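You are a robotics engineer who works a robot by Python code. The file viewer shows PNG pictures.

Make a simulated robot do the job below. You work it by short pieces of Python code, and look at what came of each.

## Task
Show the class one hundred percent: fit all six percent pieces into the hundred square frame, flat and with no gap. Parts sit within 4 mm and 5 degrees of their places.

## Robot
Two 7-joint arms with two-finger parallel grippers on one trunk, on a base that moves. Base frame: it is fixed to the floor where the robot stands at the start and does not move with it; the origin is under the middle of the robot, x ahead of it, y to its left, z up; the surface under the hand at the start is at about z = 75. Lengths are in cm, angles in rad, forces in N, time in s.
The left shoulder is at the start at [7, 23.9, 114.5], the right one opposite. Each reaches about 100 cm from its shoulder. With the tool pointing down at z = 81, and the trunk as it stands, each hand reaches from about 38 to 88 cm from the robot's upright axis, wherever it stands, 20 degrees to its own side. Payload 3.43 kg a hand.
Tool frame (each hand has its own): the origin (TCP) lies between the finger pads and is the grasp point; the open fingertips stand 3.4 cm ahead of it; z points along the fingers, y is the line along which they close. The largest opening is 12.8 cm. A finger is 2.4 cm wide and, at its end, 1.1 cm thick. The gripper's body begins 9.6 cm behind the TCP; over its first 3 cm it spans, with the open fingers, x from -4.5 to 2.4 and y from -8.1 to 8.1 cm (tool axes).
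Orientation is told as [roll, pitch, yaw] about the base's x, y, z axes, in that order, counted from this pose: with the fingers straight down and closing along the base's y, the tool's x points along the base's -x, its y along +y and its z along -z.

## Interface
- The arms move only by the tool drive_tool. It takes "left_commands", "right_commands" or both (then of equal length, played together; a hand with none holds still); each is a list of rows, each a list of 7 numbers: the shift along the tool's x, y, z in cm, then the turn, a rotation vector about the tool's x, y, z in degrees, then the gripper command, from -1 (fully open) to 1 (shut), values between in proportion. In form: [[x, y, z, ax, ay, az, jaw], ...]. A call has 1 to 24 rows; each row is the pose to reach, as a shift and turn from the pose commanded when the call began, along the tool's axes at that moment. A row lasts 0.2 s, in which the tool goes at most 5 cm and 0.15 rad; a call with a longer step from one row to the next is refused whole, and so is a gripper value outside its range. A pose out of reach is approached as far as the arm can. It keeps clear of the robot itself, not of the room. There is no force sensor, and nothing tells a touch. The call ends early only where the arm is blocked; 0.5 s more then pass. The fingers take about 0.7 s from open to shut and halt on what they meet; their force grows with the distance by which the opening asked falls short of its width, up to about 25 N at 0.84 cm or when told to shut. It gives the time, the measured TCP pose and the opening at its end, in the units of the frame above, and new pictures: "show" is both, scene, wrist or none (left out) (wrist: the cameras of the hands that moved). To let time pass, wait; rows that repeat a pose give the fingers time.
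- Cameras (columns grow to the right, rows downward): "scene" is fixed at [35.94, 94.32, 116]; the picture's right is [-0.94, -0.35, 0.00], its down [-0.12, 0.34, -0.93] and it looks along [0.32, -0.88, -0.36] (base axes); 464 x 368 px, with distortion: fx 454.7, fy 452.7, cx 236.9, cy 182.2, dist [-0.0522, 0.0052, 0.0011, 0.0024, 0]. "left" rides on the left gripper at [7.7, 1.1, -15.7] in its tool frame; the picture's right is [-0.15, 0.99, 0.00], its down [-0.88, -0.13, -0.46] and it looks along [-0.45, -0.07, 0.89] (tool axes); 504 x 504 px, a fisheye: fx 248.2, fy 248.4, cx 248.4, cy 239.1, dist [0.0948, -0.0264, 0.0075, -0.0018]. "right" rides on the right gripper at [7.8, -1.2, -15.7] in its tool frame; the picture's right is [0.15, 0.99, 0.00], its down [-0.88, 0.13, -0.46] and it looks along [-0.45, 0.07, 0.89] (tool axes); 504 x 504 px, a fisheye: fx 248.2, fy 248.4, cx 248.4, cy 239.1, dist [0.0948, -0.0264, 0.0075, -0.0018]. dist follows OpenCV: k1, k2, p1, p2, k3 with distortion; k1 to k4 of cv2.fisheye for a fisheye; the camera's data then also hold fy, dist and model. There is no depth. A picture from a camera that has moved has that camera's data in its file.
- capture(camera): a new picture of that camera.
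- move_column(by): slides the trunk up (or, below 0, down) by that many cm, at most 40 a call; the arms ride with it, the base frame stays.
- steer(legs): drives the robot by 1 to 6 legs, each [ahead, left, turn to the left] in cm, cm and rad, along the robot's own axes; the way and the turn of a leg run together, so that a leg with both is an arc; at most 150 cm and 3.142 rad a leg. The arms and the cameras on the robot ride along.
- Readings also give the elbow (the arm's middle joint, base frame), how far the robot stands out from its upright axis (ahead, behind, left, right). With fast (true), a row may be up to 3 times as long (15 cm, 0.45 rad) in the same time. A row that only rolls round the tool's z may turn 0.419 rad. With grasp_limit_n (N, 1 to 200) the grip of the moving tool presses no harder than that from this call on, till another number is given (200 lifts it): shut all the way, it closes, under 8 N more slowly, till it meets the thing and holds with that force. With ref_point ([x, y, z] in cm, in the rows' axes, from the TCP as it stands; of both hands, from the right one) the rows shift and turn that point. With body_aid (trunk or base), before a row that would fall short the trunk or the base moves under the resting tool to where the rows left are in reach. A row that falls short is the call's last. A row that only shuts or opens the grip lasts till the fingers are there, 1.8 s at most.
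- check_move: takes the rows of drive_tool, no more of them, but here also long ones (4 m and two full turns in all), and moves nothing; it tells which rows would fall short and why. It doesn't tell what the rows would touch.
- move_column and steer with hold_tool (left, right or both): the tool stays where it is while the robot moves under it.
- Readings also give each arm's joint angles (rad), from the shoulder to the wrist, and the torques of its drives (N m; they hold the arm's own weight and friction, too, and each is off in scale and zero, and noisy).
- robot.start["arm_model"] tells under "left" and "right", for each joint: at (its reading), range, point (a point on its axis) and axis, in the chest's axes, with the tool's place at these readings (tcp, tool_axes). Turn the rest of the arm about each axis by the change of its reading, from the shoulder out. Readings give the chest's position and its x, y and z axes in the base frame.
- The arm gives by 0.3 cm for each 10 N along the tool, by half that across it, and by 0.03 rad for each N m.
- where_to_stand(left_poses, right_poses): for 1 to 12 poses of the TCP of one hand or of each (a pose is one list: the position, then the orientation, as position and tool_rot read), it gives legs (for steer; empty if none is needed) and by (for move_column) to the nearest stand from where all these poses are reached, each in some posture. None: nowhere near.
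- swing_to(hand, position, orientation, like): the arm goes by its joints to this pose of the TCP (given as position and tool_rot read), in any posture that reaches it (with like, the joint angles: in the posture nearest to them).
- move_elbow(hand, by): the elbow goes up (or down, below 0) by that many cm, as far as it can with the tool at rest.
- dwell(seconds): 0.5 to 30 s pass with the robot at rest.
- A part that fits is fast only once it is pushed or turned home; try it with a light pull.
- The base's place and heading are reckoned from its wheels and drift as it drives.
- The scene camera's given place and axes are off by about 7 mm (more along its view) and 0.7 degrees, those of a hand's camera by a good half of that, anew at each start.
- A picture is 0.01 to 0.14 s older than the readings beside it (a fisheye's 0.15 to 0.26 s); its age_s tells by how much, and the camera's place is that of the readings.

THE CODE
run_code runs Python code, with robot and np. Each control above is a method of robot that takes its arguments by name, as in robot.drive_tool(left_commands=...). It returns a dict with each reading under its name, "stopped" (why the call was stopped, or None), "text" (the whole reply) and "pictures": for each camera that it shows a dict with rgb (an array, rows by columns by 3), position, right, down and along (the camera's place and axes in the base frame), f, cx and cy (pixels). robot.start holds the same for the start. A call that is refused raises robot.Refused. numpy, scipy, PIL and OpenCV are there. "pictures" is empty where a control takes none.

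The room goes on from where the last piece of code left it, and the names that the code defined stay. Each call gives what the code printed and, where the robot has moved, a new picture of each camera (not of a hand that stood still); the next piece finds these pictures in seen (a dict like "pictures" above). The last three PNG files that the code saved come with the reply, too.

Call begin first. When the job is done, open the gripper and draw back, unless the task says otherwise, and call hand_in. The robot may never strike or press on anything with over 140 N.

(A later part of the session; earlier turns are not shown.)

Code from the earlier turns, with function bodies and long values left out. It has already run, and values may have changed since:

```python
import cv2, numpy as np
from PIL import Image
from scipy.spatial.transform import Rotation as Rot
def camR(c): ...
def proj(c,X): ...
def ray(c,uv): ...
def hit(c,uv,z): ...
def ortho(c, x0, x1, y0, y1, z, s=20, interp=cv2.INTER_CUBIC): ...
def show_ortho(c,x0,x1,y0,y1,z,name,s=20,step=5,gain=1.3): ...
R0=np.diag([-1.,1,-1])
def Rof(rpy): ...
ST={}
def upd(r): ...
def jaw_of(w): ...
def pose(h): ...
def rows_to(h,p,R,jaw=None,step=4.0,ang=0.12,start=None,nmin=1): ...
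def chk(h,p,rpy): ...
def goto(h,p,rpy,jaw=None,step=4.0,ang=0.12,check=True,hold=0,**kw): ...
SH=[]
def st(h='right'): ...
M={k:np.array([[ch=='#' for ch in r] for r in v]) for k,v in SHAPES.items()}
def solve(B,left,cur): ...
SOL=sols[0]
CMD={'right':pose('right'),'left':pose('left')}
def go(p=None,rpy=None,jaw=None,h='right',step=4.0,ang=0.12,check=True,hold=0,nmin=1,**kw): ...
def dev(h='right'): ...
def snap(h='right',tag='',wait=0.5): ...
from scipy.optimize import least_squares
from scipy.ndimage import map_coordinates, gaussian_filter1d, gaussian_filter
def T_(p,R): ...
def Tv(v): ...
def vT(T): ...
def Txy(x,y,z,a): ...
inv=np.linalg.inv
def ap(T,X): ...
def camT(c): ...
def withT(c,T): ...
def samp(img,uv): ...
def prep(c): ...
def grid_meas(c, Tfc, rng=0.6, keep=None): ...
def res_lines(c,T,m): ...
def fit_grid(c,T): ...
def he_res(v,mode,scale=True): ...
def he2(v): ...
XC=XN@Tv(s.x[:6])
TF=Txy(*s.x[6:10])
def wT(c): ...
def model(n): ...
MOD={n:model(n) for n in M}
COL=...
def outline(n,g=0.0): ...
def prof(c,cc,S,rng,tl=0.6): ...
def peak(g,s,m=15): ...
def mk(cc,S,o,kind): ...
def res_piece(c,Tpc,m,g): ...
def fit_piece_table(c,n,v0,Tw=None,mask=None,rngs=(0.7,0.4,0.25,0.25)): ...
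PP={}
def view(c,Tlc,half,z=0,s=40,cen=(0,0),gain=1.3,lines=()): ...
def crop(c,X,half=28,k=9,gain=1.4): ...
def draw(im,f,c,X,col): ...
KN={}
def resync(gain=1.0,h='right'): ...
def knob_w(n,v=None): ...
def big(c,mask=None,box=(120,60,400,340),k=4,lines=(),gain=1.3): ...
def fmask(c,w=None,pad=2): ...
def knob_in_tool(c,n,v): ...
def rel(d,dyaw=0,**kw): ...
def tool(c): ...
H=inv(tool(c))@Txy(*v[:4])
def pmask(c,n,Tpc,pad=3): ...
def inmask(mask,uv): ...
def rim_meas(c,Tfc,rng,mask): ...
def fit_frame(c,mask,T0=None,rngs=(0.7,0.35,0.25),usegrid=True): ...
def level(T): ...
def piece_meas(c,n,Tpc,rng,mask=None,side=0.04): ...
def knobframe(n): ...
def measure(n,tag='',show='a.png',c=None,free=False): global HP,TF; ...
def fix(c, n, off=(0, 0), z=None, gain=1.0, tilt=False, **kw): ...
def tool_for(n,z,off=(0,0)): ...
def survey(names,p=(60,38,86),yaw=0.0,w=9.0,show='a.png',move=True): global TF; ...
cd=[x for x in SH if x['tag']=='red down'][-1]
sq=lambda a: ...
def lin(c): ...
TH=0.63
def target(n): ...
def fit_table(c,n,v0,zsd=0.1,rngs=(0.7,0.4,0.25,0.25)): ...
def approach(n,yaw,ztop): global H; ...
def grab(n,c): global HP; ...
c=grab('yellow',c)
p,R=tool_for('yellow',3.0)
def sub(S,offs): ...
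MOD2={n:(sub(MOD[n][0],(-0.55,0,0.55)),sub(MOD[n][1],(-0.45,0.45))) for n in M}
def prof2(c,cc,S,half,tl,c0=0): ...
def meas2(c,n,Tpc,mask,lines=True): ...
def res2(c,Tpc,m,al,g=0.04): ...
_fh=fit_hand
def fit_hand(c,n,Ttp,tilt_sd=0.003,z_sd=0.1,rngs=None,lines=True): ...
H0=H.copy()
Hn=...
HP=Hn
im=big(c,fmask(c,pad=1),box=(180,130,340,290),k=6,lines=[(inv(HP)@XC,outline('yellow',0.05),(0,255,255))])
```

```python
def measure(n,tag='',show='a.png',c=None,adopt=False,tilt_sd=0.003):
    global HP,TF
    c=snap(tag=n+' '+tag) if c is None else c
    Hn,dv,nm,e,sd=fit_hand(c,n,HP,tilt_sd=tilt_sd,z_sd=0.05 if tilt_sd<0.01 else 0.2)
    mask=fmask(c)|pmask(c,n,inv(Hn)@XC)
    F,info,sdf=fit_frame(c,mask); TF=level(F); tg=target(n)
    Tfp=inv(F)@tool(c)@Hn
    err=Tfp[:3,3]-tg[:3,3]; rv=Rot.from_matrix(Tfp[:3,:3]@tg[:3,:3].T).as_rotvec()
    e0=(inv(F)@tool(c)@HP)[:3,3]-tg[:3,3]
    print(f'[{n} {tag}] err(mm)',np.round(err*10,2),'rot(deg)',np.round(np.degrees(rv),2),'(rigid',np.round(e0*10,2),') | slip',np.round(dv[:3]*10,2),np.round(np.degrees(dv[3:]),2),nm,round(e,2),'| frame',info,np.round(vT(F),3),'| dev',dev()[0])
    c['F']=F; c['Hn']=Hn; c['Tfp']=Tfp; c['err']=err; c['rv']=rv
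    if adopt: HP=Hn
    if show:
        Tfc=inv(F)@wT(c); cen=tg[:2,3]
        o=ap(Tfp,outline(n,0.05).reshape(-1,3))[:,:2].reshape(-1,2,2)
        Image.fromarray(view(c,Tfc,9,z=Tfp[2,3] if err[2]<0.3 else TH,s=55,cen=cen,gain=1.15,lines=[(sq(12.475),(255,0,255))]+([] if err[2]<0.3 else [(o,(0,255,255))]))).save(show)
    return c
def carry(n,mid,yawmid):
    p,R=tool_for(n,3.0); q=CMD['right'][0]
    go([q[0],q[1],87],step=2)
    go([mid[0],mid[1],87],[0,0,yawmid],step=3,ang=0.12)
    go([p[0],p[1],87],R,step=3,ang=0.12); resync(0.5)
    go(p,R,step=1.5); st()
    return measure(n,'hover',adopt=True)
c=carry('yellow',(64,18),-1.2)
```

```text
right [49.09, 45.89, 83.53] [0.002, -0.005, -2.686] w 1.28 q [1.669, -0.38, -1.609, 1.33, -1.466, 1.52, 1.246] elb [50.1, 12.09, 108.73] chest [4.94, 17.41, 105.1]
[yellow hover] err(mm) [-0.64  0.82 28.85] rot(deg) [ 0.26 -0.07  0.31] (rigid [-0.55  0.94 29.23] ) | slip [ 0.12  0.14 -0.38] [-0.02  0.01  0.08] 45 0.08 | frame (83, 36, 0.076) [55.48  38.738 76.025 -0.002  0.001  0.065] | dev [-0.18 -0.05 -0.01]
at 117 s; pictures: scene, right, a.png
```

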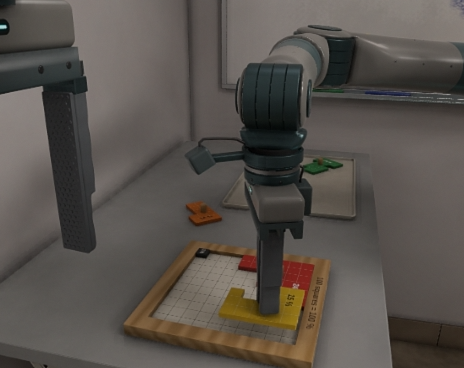

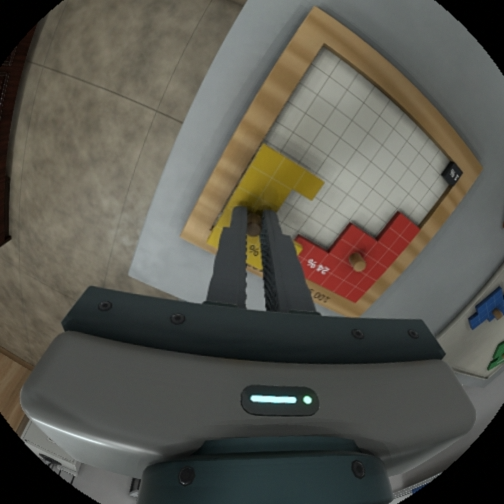

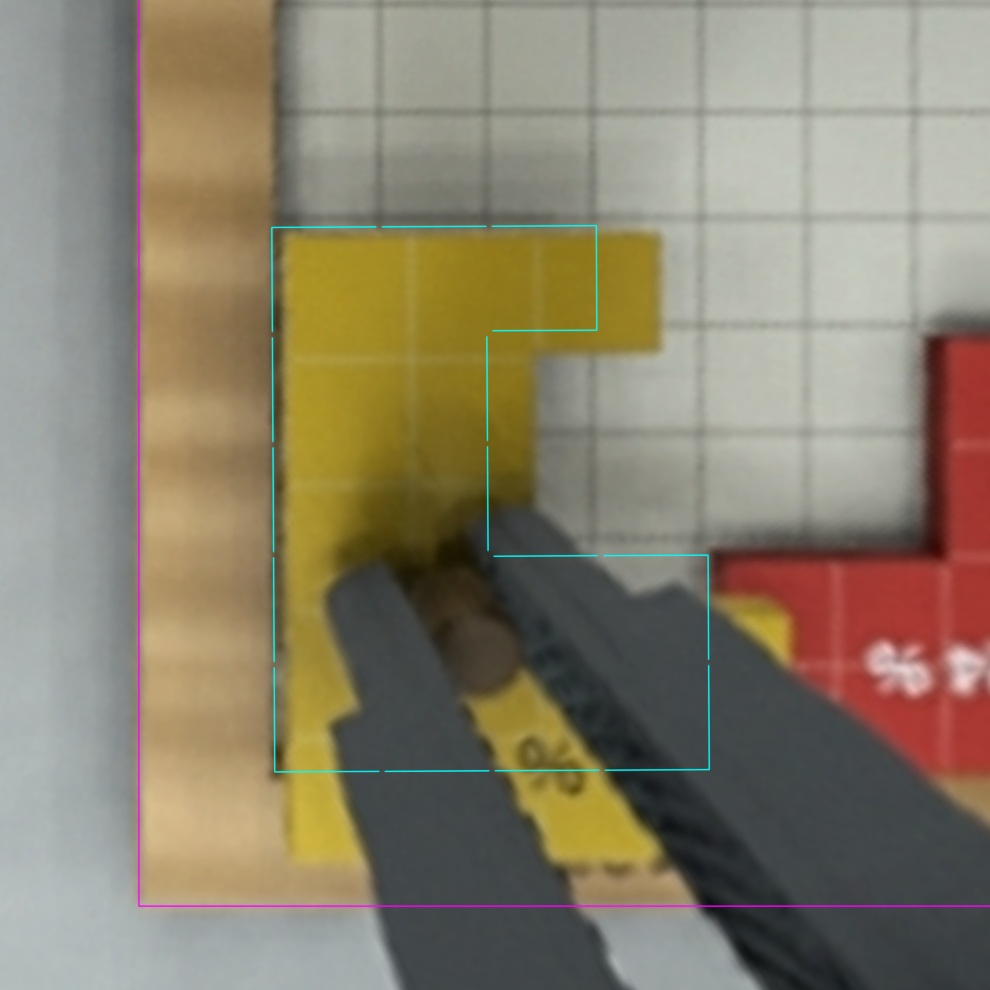

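```python
def align(n,c,off,z=0.85,tol=0.035,toldeg=0.2,tries=5):
    for i in range(tries):
        fix(c,n,off=off,z=z,step=0.6,gain=1.0 if i==0 else 0.8,nmin=2); c=measure(n,f'align{i}')
        if np.abs(c['err'][:2]-off).max()<tol and abs(np.degrees(c['rv'][2]))<toldeg and c['err'][2]<z+0.15: return c,True
    return c,False
c,ok=align('yellow',c,(0.12,-0.03)); print(ok)
if ok:
    fix(c,'yellow',off=(0.12,-0.03),z=0.4,step=0.15,gain=0.5); c=measure('yellow','enter',tilt_sd=0.03)
```

```text
[yellow align0] err(mm) [ 1.69 -0.51  7.53] rot(deg) [ 0.26 -0.05 -0.13] (rigid [ 1.7  -0.4   7.68] ) | slip [ 0.02  0.12 -0.15] [-0.02  0.01  0.04] 45 0.07 | frame (87, 33, 0.08) [55.608 38.76  75.92  -0.002  0.002  0.064] | dev [ 0.02 -0.03 -0.18]
[yellow align1] err(mm) [ 2.08 -0.91  8.27] rot(deg) [ 0.24 -0.06 -0.13] (rigid [ 2.1  -0.8   8.42] ) | slip [ 0.03  0.12 -0.14] [-0.02  0.01  0.05] 45 0.06 | frame (80, 33, 0.085) [55.545 38.798 76.074 -0.001  0.002  0.064] | dev [ 0.04 -0.05 -0.05]
[yellow align2] err(mm) [ 0.65 -0.4   8.7 ] rot(deg) [ 0.24 -0.03 -0.13] (rigid [ 0.65 -0.28  8.82] ) | slip [ 0.01  0.13 -0.12] [-0.02  0.01  0.04] 45 0.06 | frame (81, 33, 0.082) [55.394 38.706 76.125 -0.001  0.002  0.064] | dev [-0.18 -0.14  0.02]
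[yellow align3] err(mm) [ 1.87 -0.48  8.39] rot(deg) [ 0.23 -0.05 -0.14] (rigid [ 1.89 -0.35  8.53] ) | slip [ 0.02  0.13 -0.14] [-0.01  0.01  0.03] 45 0.06 | frame (84, 33, 0.077) [55.459 38.665 76.043 -0.001  0.002  0.064] | dev [-0.04 -0.19 -0.07]
[yellow align4] err(mm) [ 1.04 -0.04  8.2 ] rot(deg) [ 0.19 -0.    0.32] (rigid [1.06 0.08 8.31] ) | slip [ 0.02  0.11 -0.1 ] [-0.02  0.01 -0.01] 45 0.07 | frame (81, 33, 0.088) [55.434 38.689 76.03  -0.003  0.001  0.067] | dev [-0.12 -0.15 -0.13]
False
at 123 s; pictures: scene, right, a.png
```

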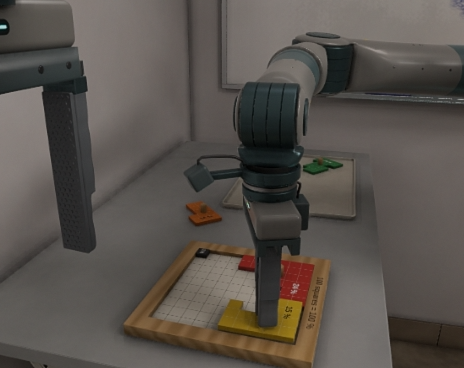

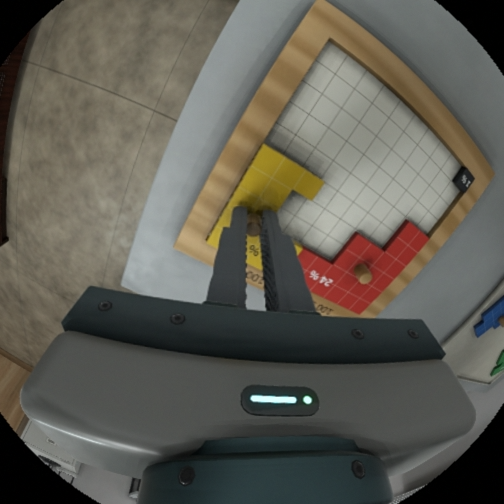

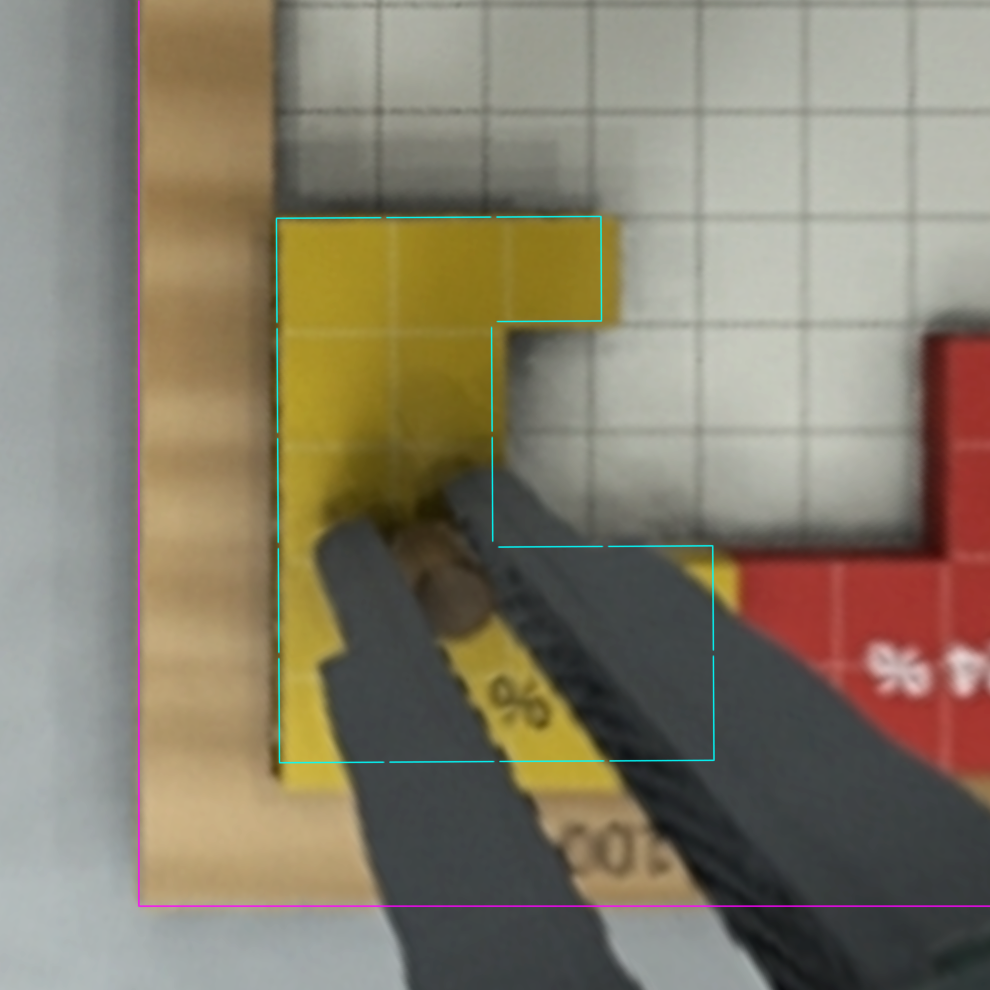

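```python
rel([0,0,-0.42],step=0.15); c=measure('yellow','enter',tilt_sd=0.03)
```

```text
[yellow enter] err(mm) [1.32 0.12 3.75] rot(deg) [ 0.61 -0.59  0.36] (rigid [1.35 0.27 4.2 ] ) | slip [ 0.04  0.16 -0.43] [-0.44  0.6   0.04] 45 0.04 | frame (85, 33, 0.082) [55.498 38.879 76.112 -0.003  0.001  0.067] | dev [-0.03  0.06 -0.04]
at 124 s; pictures: scene, right, a.png
```

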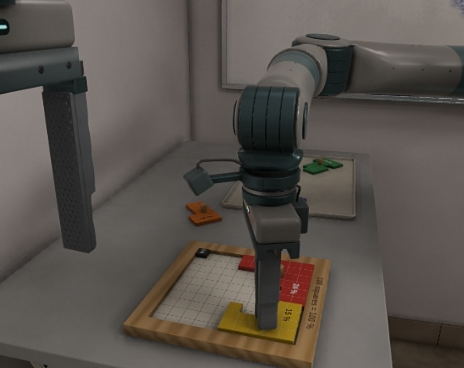

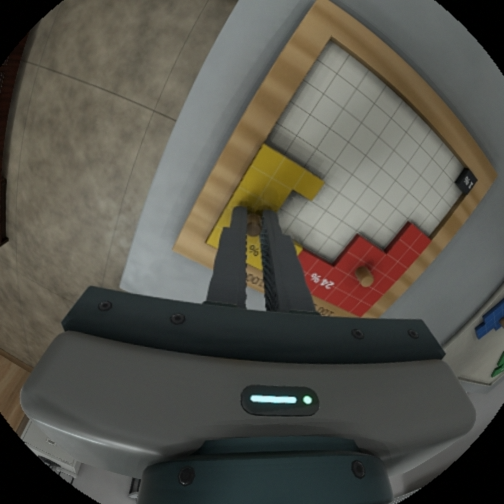

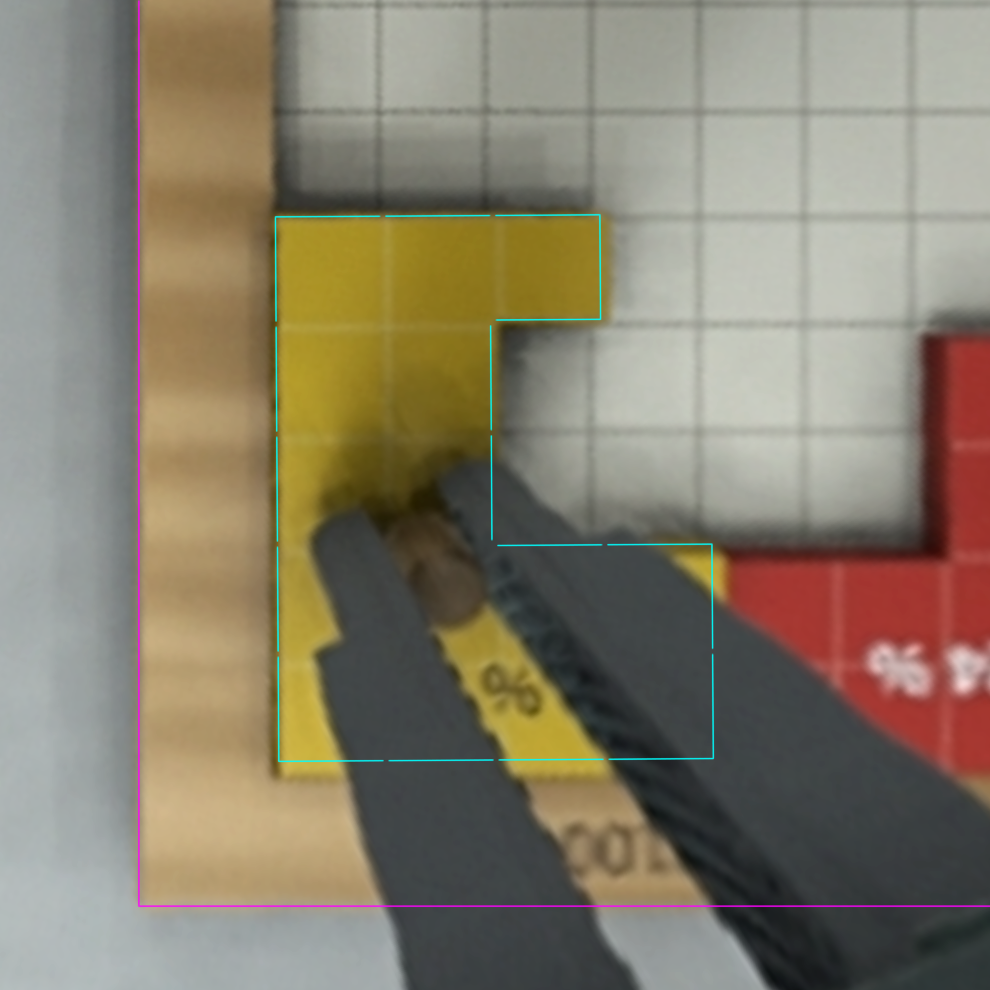

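```python
c=measure('yellow','same',c=c,show=None)
fix(c,'yellow',off=(-0.03,0.04),z=0.13,step=0.12); c=measure('yellow','corner')
fix(c,'yellow',off=(-0.06,0.05),z=0.04,step=0.12); c=measure('yellow','corner2')
```

```text
[yellow same] err(mm) [1.32 0.13 4.09] rot(deg) [0.2  0.01 0.33] (rigid [1.35 0.26 4.2 ] ) | slip [ 0.04  0.13 -0.1 ] [-0.02  0.01  0.  ] 45 0.04 | frame (81, 33, 0.084) [55.497 38.88  76.112 -0.003  0.001  0.067] | dev [-0.03  0.06 -0.04]
[yellow corner] err(mm) [-0.27  0.13  2.07] rot(deg) [ 0.07  0.09 -0.21] (rigid [-0.22  0.28  2.22] ) | slip [ 0.03  0.14 -0.15] [-0.03  0.01 -0.06] 44 0.05 | frame (85, 33, 0.077) [55.573 38.838 76.089 -0.001  0.002  0.065] | dev [0.08 0.01 0.03]
[yellow corner2] err(mm) [-1.04  0.19  0.28] rot(deg) [ 0.1  -0.08 -0.15] (rigid [-0.99  0.33  0.46] ) | slip [ 0.05  0.14 -0.18] [-0.03  0.01 -0.03] 42 0.05 | frame (81, 32, 0.076) [55.463 38.728 76.033 -0.003  0.003  0.064] | dev [-0.07 -0.12 -0.05]
at 127 s; pictures: scene, right, a.png
```

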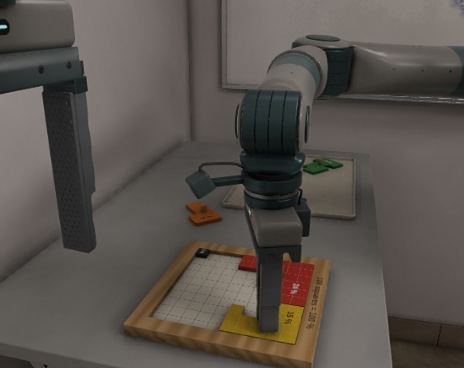

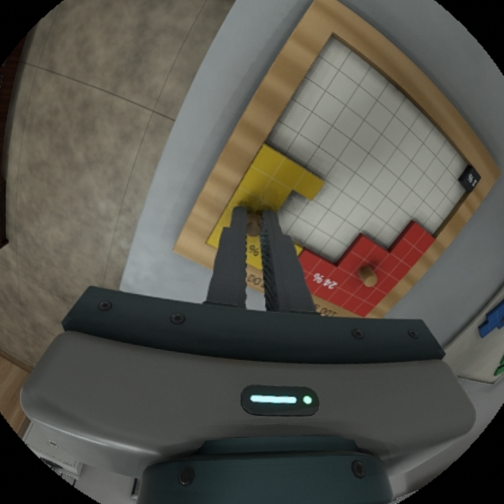

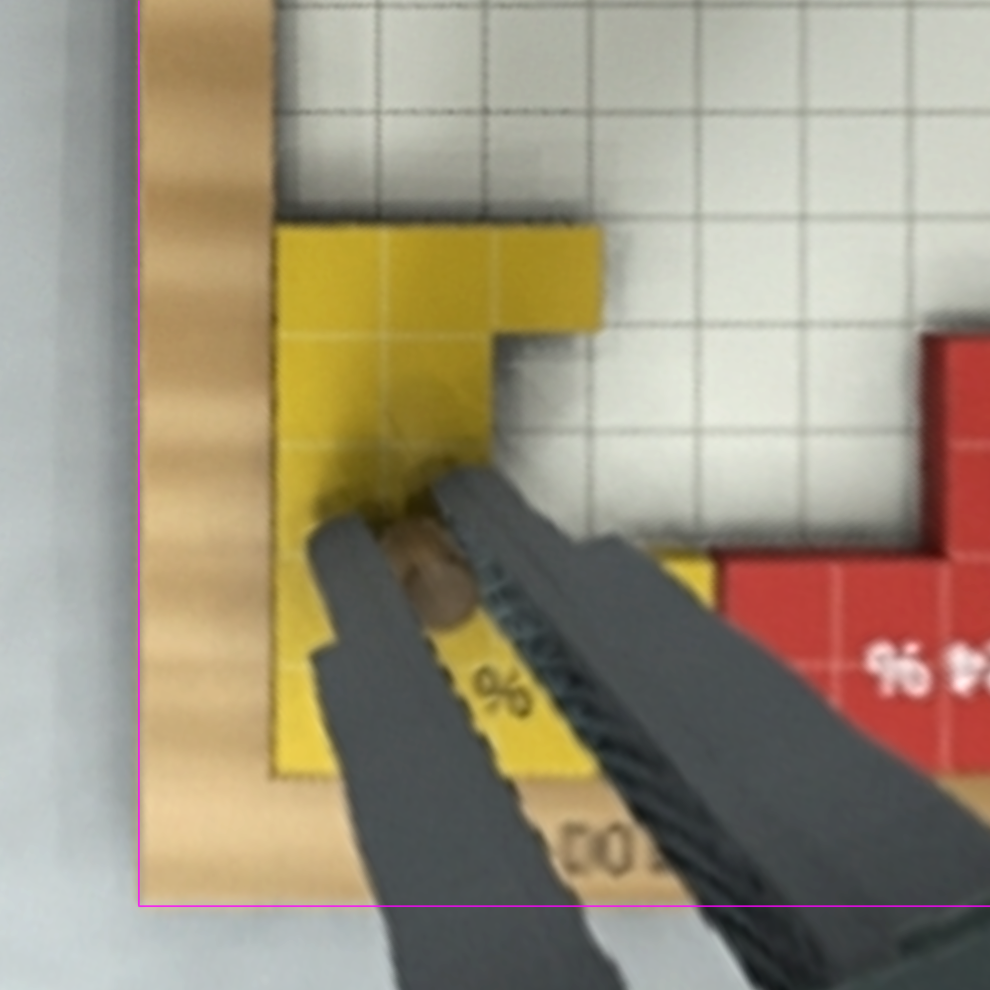

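```python
def release():
    go(jaw=jaw_of(2.8),hold=2); print('width',ST['right_width']); rel([0,0,5],step=1.0)
release()
c,o=survey(['red','yellow'],p=(56,39,86),yaw=-1.0,show='b.png')
c=approach('blue',0.6,75.9)
```

```text
width 2.78
frame (75, 35, 0.069) [55.372 38.739 76.082 -0.001 -0.002  0.067]
  red     off(mm) [-0.85 -1.59] yaw 0.02 n 26 11 | free fit dz(mm) 0.12 tilt [0.03 0.09]
  yellow  off(mm) [-0.56  0.57] yaw -0.1 n 34 17 | free fit dz(mm) 0.34 tilt [ 0.45 -0.6 ]
above [59.6538 -1.7771 75.9022 -0.2182] 14 0.02 [-0.077   0.1293  6.8172] (array([-0.07,  0.01,  0.01]), array([-0.0031, -0.0004, -0.0021]))
right [59.17, -1.99, 82.72] [-0.004, 0.002, 0.597] w 4.09 q [1.552, 0.728, -1.513, 1.997, -1.571, 1.62, -2.475] elb [45.44, -33.28, 104.89] chest [5.02, 17.21, 105.39]
around [59.7135 -1.6667 75.9318 -0.219 ] 10 0.056 [0.028  0.1859 3.8876] (array([0.12, 0.  , 0.03]), array([-0.0031, -0.0004, -0.0021]))
at 142 s; pictures: scene, right, b.png, a.png
```

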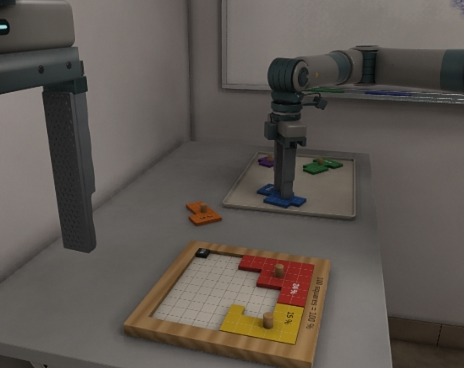

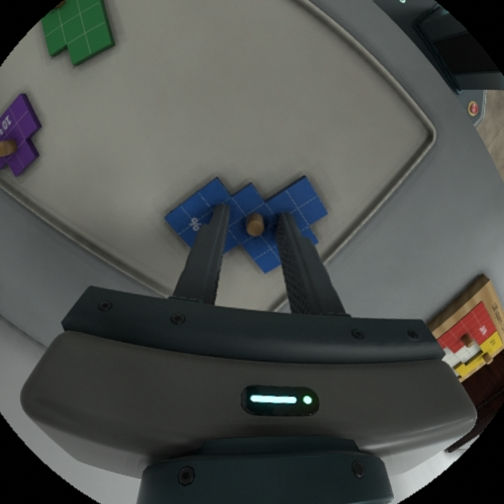

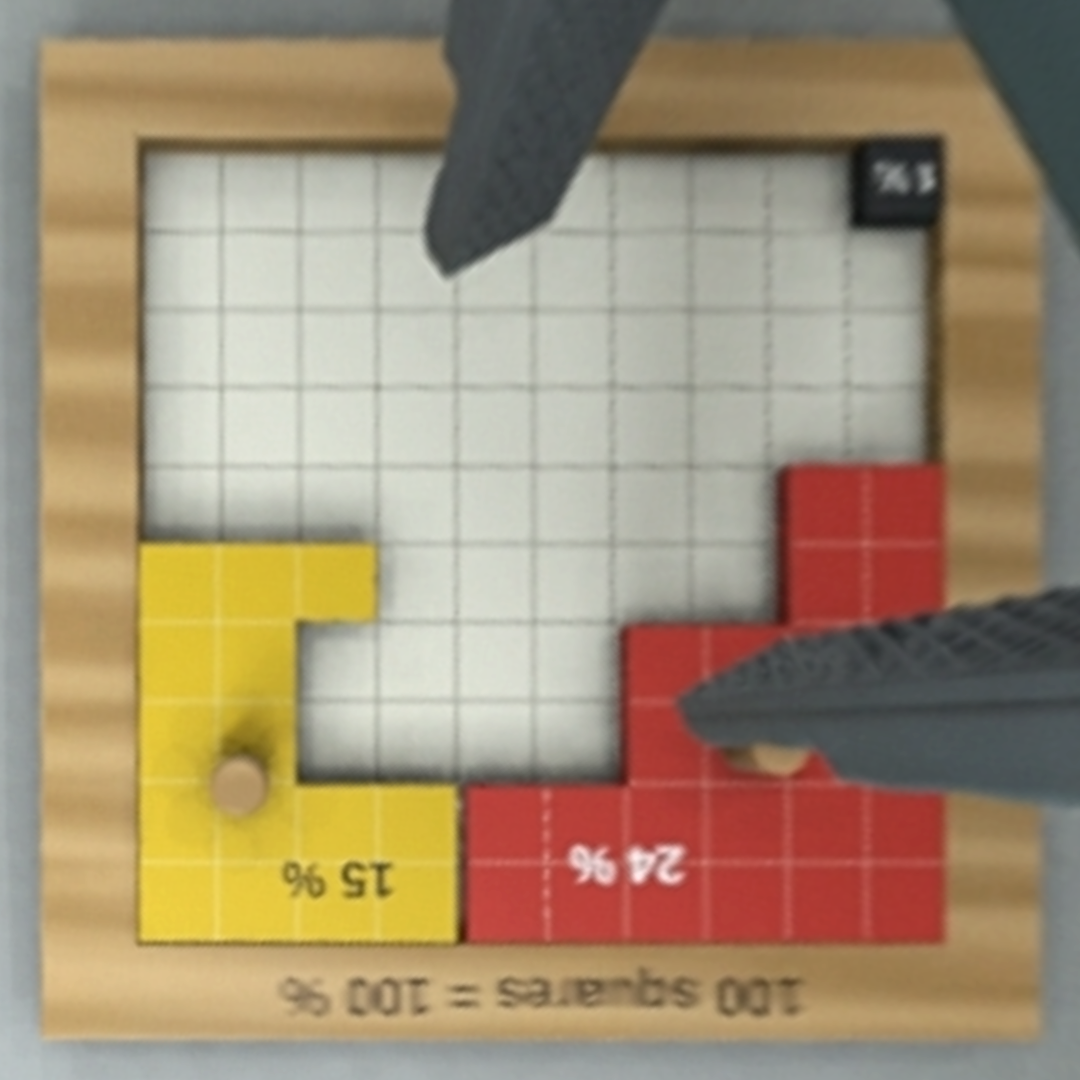

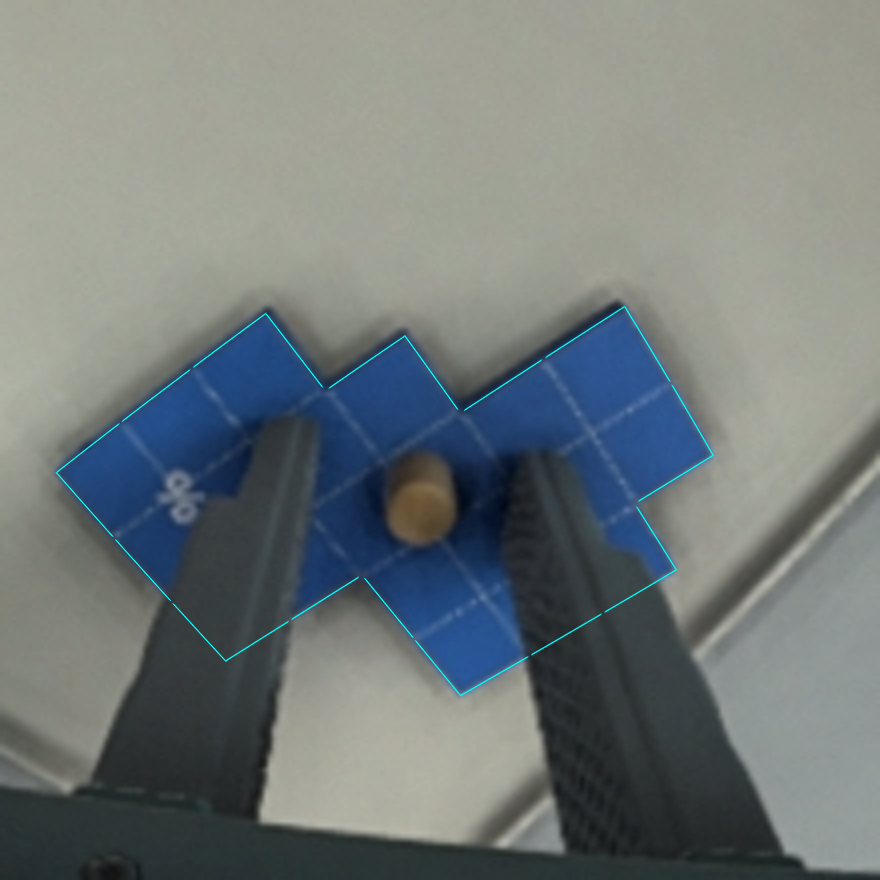

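```python
c=grab('blue',c)
import shutil; shutil.copy('a.png','b.png')
c=carry('blue',(60,18),-0.8)
```

```text
width 1.29
right [59.03, -1.81, 84.79] [-0.001, 0.003, 0.597] w 1.29 q [1.574, 0.724, -1.484, 1.995, -1.532, 1.653, -2.471] elb [45.7, -32.99, 105.97] chest [5.03, 17.21, 105.39]
free [-0.0427  0.035  -0.0947 -0.0001 -0.004  -0.0051] 58 0.05793308726857847 [0.0053 0.0079 0.0154 0.0047 0.0036 0.0014]
held [-0.0405  0.0313 -0.0883 -0.0002 -0.0011 -0.0044] 58 0.05250290262393913 [0.0048 0.007  0.0138 0.0018 0.0019 0.0011]
right [60.1, 34.34, 83.78] [-0.004, 0.002, -2.258] w 1.29 q [1.635, -0.106, -1.59, 1.389, -1.504, 1.552, 0.606] elb [53.58, 0.91, 107.81] chest [5.03, 17.49, 105.42]
[blue hover] err(mm) [-2.53  0.68 32.31] rot(deg) [ 0.14  0.12 -0.12] (rigid [-2.62  0.6  31.82] ) | slip [-0.09 -0.09  0.48] [ 0.05 -0.09  0.04] 58 0.13 | frame (56, 33, 0.088) [55.624 38.782 75.947 -0.003  0.001  0.066] | dev [-0.01  0.09  0.06]
at 155 s; pictures: scene, right, b.png, a.png
```

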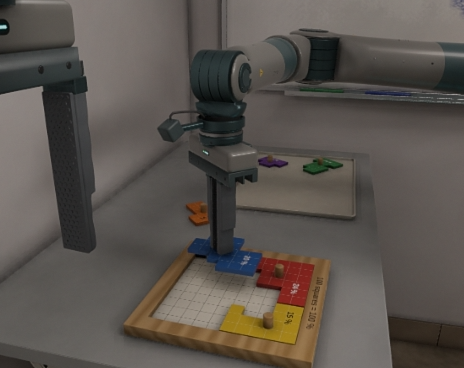

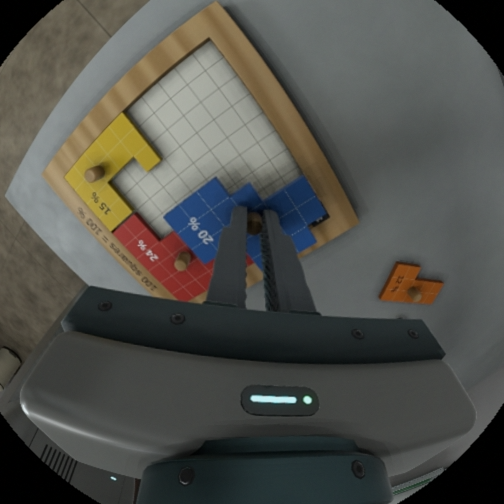

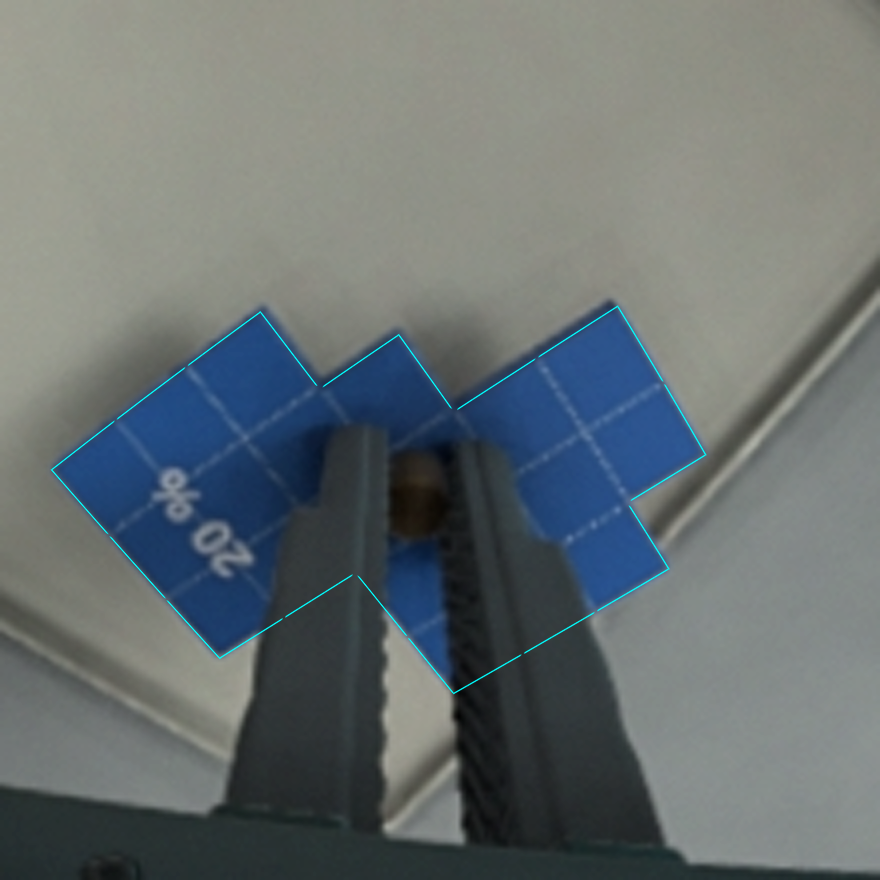

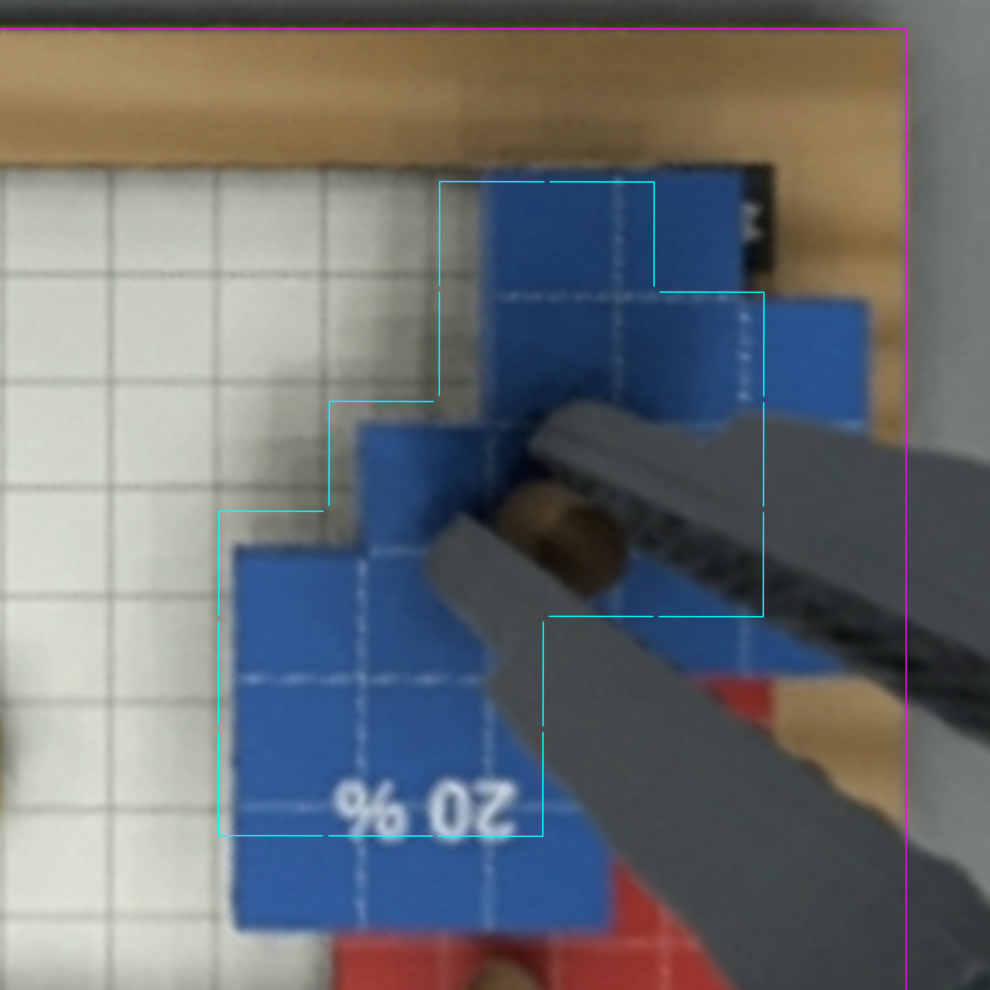

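```python
def align(n,c,off,tol,z=0.88,toldeg=0.35,tries=7):
    off=np.array(off)
    for i in range(tries):
        fix(c,n,off=off,z=z,step=0.6,gain=1.0 if i==0 else 0.65,nmin=2); c=measure(n,f'align{i}')
        if (np.abs(c['err'][:2]-off)<tol).all() and abs(np.degrees(c['rv'][2]))<toldeg and c['err'][2]<z+0.15: return c,True
    return c,False
c,ok=align('blue',c,(-0.04,0.15),(0.045,0.08)); print(ok)
if ok:
    rel([0,0,0.42-c['err'][2]],step=0.15); c=measure('blue','enter',tilt_sd=0.03)
```

```text
[blue align0] err(mm) [-0.    1.3   8.71] rot(deg) [ 0.14  0.21 -0.25] (rigid [0.01 1.26 8.64] ) | slip [ 0.01 -0.03  0.06] [ 0.01 -0.07 -0.11] 58 0.09 | frame (47, 32, 0.042) [55.607 38.781 76.145 -0.002  0.002  0.066] | dev [0.02 0.06 0.23]
True
[blue enter] err(mm) [0.6  0.53 5.21] rot(deg) [-0.09  0.77 -0.34] (rigid [0.53 0.48 4.98] ) | slip [-0.08 -0.04  0.17] [ 0.2  -0.62 -0.2 ] 58 0.11 | frame (50, 31, 0.042) [55.518 38.671 76.08  -0.003  0.     0.066] | dev [-0.02 -0.12  0.26]
at 158 s; pictures: scene, right, a.png
```

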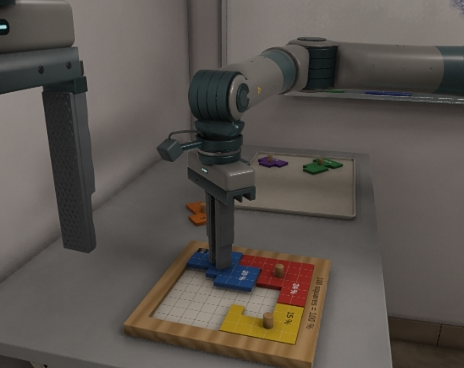

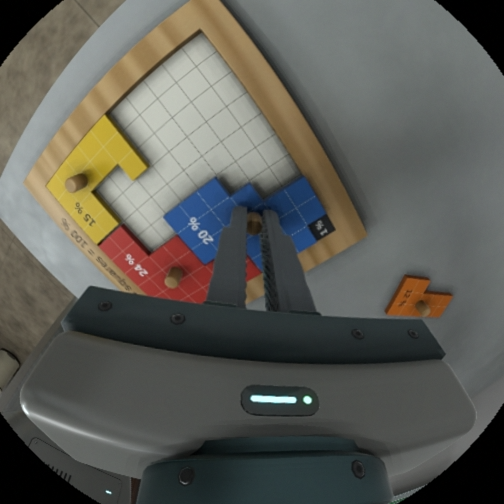

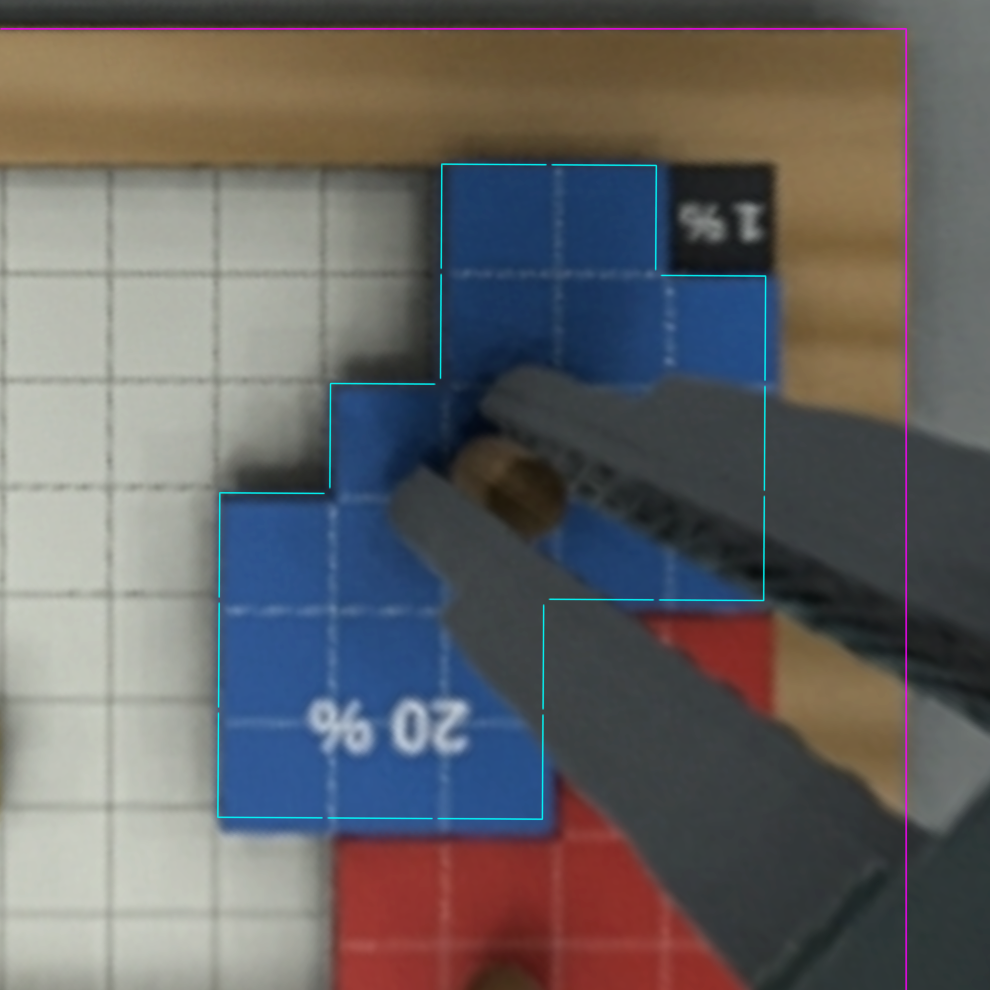

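```python
ca=[x for x in SH if x['tag']=='blue align0'][-1]
for x in(ca,c): print(np.round(fit_hand(x,'blue',HP,tilt_sd=0.03,z_sd=0.2)[1]*[10,10,10,57,57,57],2))
c=measure('blue','same',c=c,show=None)
fix(c,'blue',off=(0.0,0.05),z=0.3,step=0.1); c=measure('blue','enter2'); print(np.round(fit_hand(c,'blue',HP,tilt_sd=0.03,z_sd=0.2)[1]*[10,10,10,57,57,57],2))
```

```text
[-0.01  0.   -0.01  0.15 -0.28 -0.14]
[-0.08 -0.04  0.17  0.2  -0.61 -0.2 ]
[blue same] err(mm) [0.56 0.57 5.24] rot(deg) [ 0.12  0.32 -0.26] (rigid [0.53 0.47 4.98] ) | slip [-0.03 -0.09  0.25] [ 0.   -0.17 -0.13] 58 0.12 | frame (51, 31, 0.042) [55.518 38.672 76.08  -0.003  0.     0.066] | dev [-0.02 -0.12  0.26]
[blue enter2] err(mm) [-0.03  0.94  2.79] rot(deg) [ 0.13 -0.04  0.2 ] (rigid [0.   0.88 2.45] ) | slip [ 0.02 -0.05  0.32] [ 0.07 -0.24 -0.18] 58 0.11 | frame (50, 30, 0.042) [55.563 38.638 75.999 -0.002  0.001  0.067] | dev [ 0.01 -0.12  0.15]
[-0.02 -0.    0.22  0.72 -1.   -0.26]
at 159 s; pictures: scene, a.png
```

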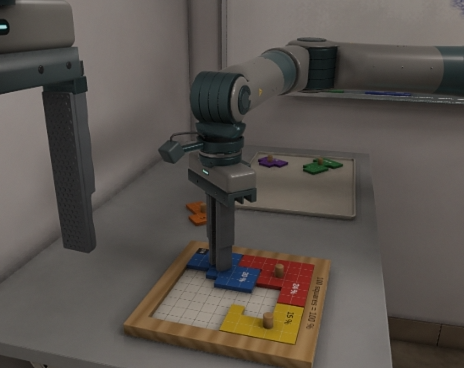

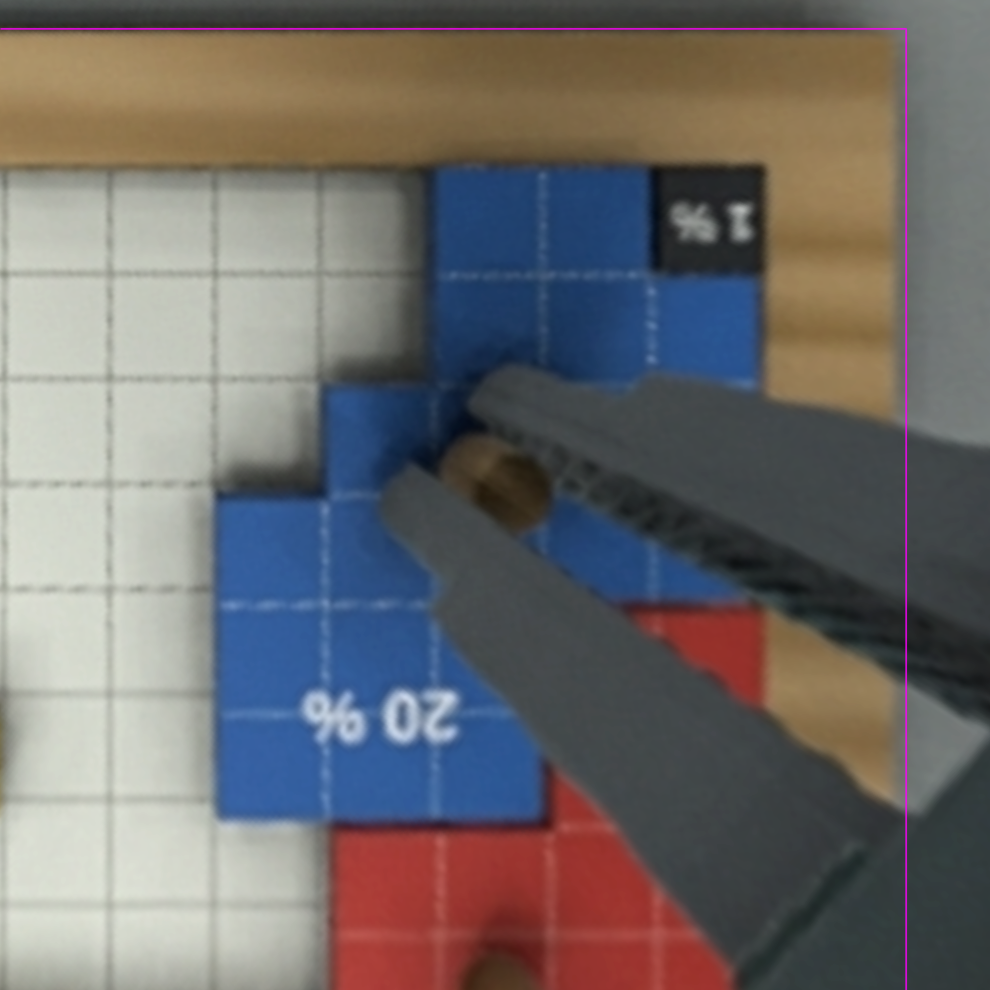

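```python
fix(c,'blue',off=(-0.05,-0.05),z=0.13,step=0.1); c=measure('blue','side')
fix(c,'blue',off=(-0.05,-0.08),z=0.03,step=0.1,gain=0.8); c=measure('blue','side2')
```

```text
[blue side] err(mm) [-0.25 -0.83  1.4 ] rot(deg) [0.14 0.09 0.09] (rigid [-0.21 -0.88  1.08] ) | slip [ 0.03 -0.03  0.3 ] [ 0.05 -0.31 -0.25] 58 0.13 | frame (52, 30, 0.037) [55.524 38.75  76.077 -0.002 -0.     0.068] | dev [-0.   -0.03  0.24]
[blue side2] err(mm) [-0.4  -0.81  1.44] rot(deg) [0.19 0.05 0.09] (rigid [-0.37 -0.87  1.07] ) | slip [ 0.02 -0.04  0.34] [ 0.04 -0.36 -0.25] 58 0.14 | frame (56, 30, 0.038) [55.521 38.75  76.079 -0.003  0.001  0.068] | dev [-0.01 -0.03  0.35]
at 161 s; pictures: scene, a.png
```

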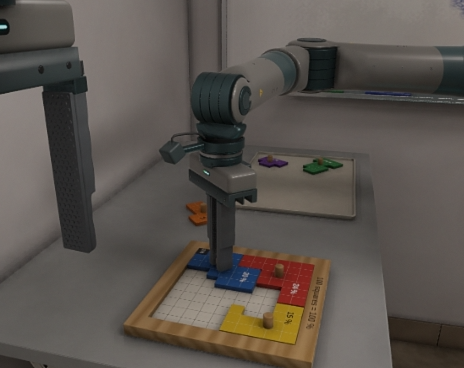

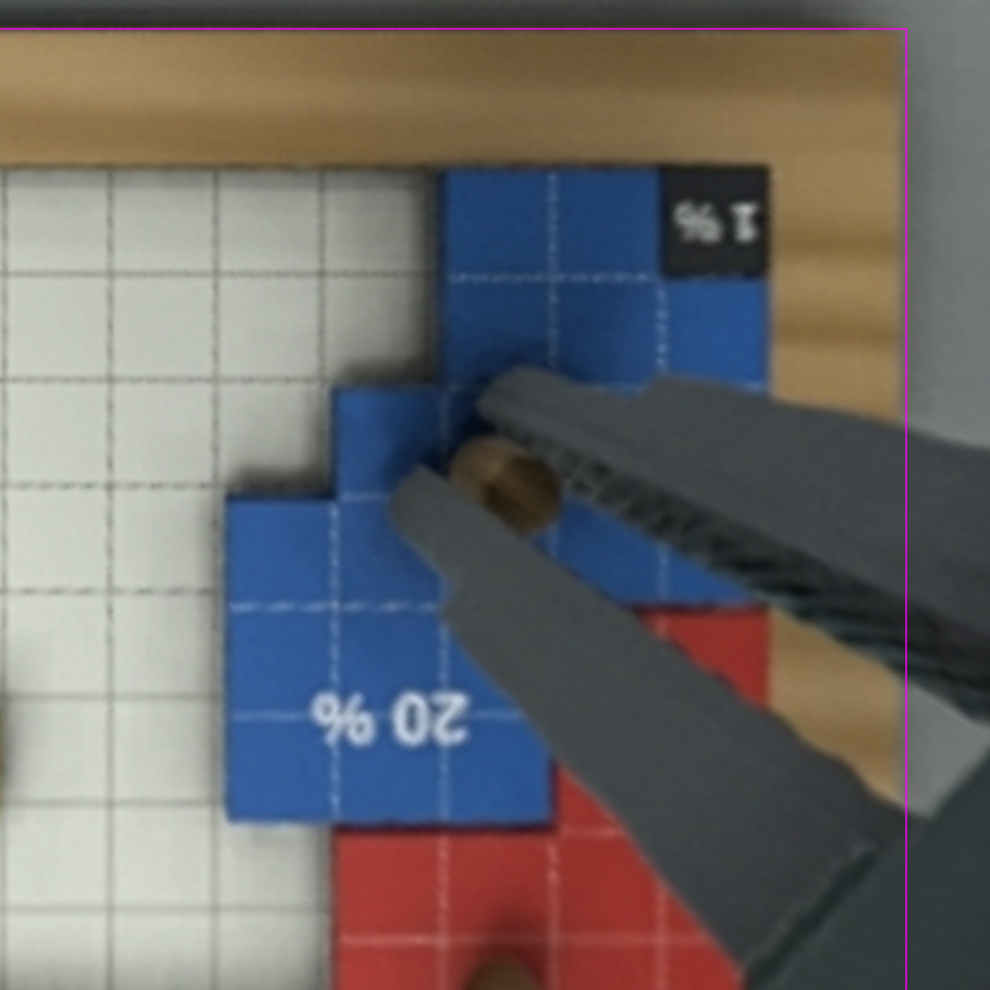

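```python
release()
go([62,36,86],[0,0,-1.1],step=3)
c,o=survey(['red','yellow','blue'],p=(65,38,85),yaw=0.0,w=12,show='b.png')
sc=snap('scene',wait=0); Image.fromarray(big(sc,box=(115,225,345,368),k=6)).save('c.png')
```

```text
width 2.76
frame (54, 29, 0.047) [55.588 38.934 76.065  0.    -0.003  0.063]
  red     off(mm) [-1.02 -0.88] yaw 0.0 n 35 9 | free fit dz(mm) 0.25 tilt [-0.31 -0.65]
  yellow  off(mm) [-1.12  1.36] yaw -0.09 n 25 9 | free fit dz(mm) -0.12 tilt [ 0.66 -0.62]
  blue    off(mm) [ 0.06 -0.81] yaw 0.28 n 42 19 | free fit dz(mm) 0.73 tilt [ 1.14 -1.28]
at 170 s; pictures: scene, right, b.png, c.png
```

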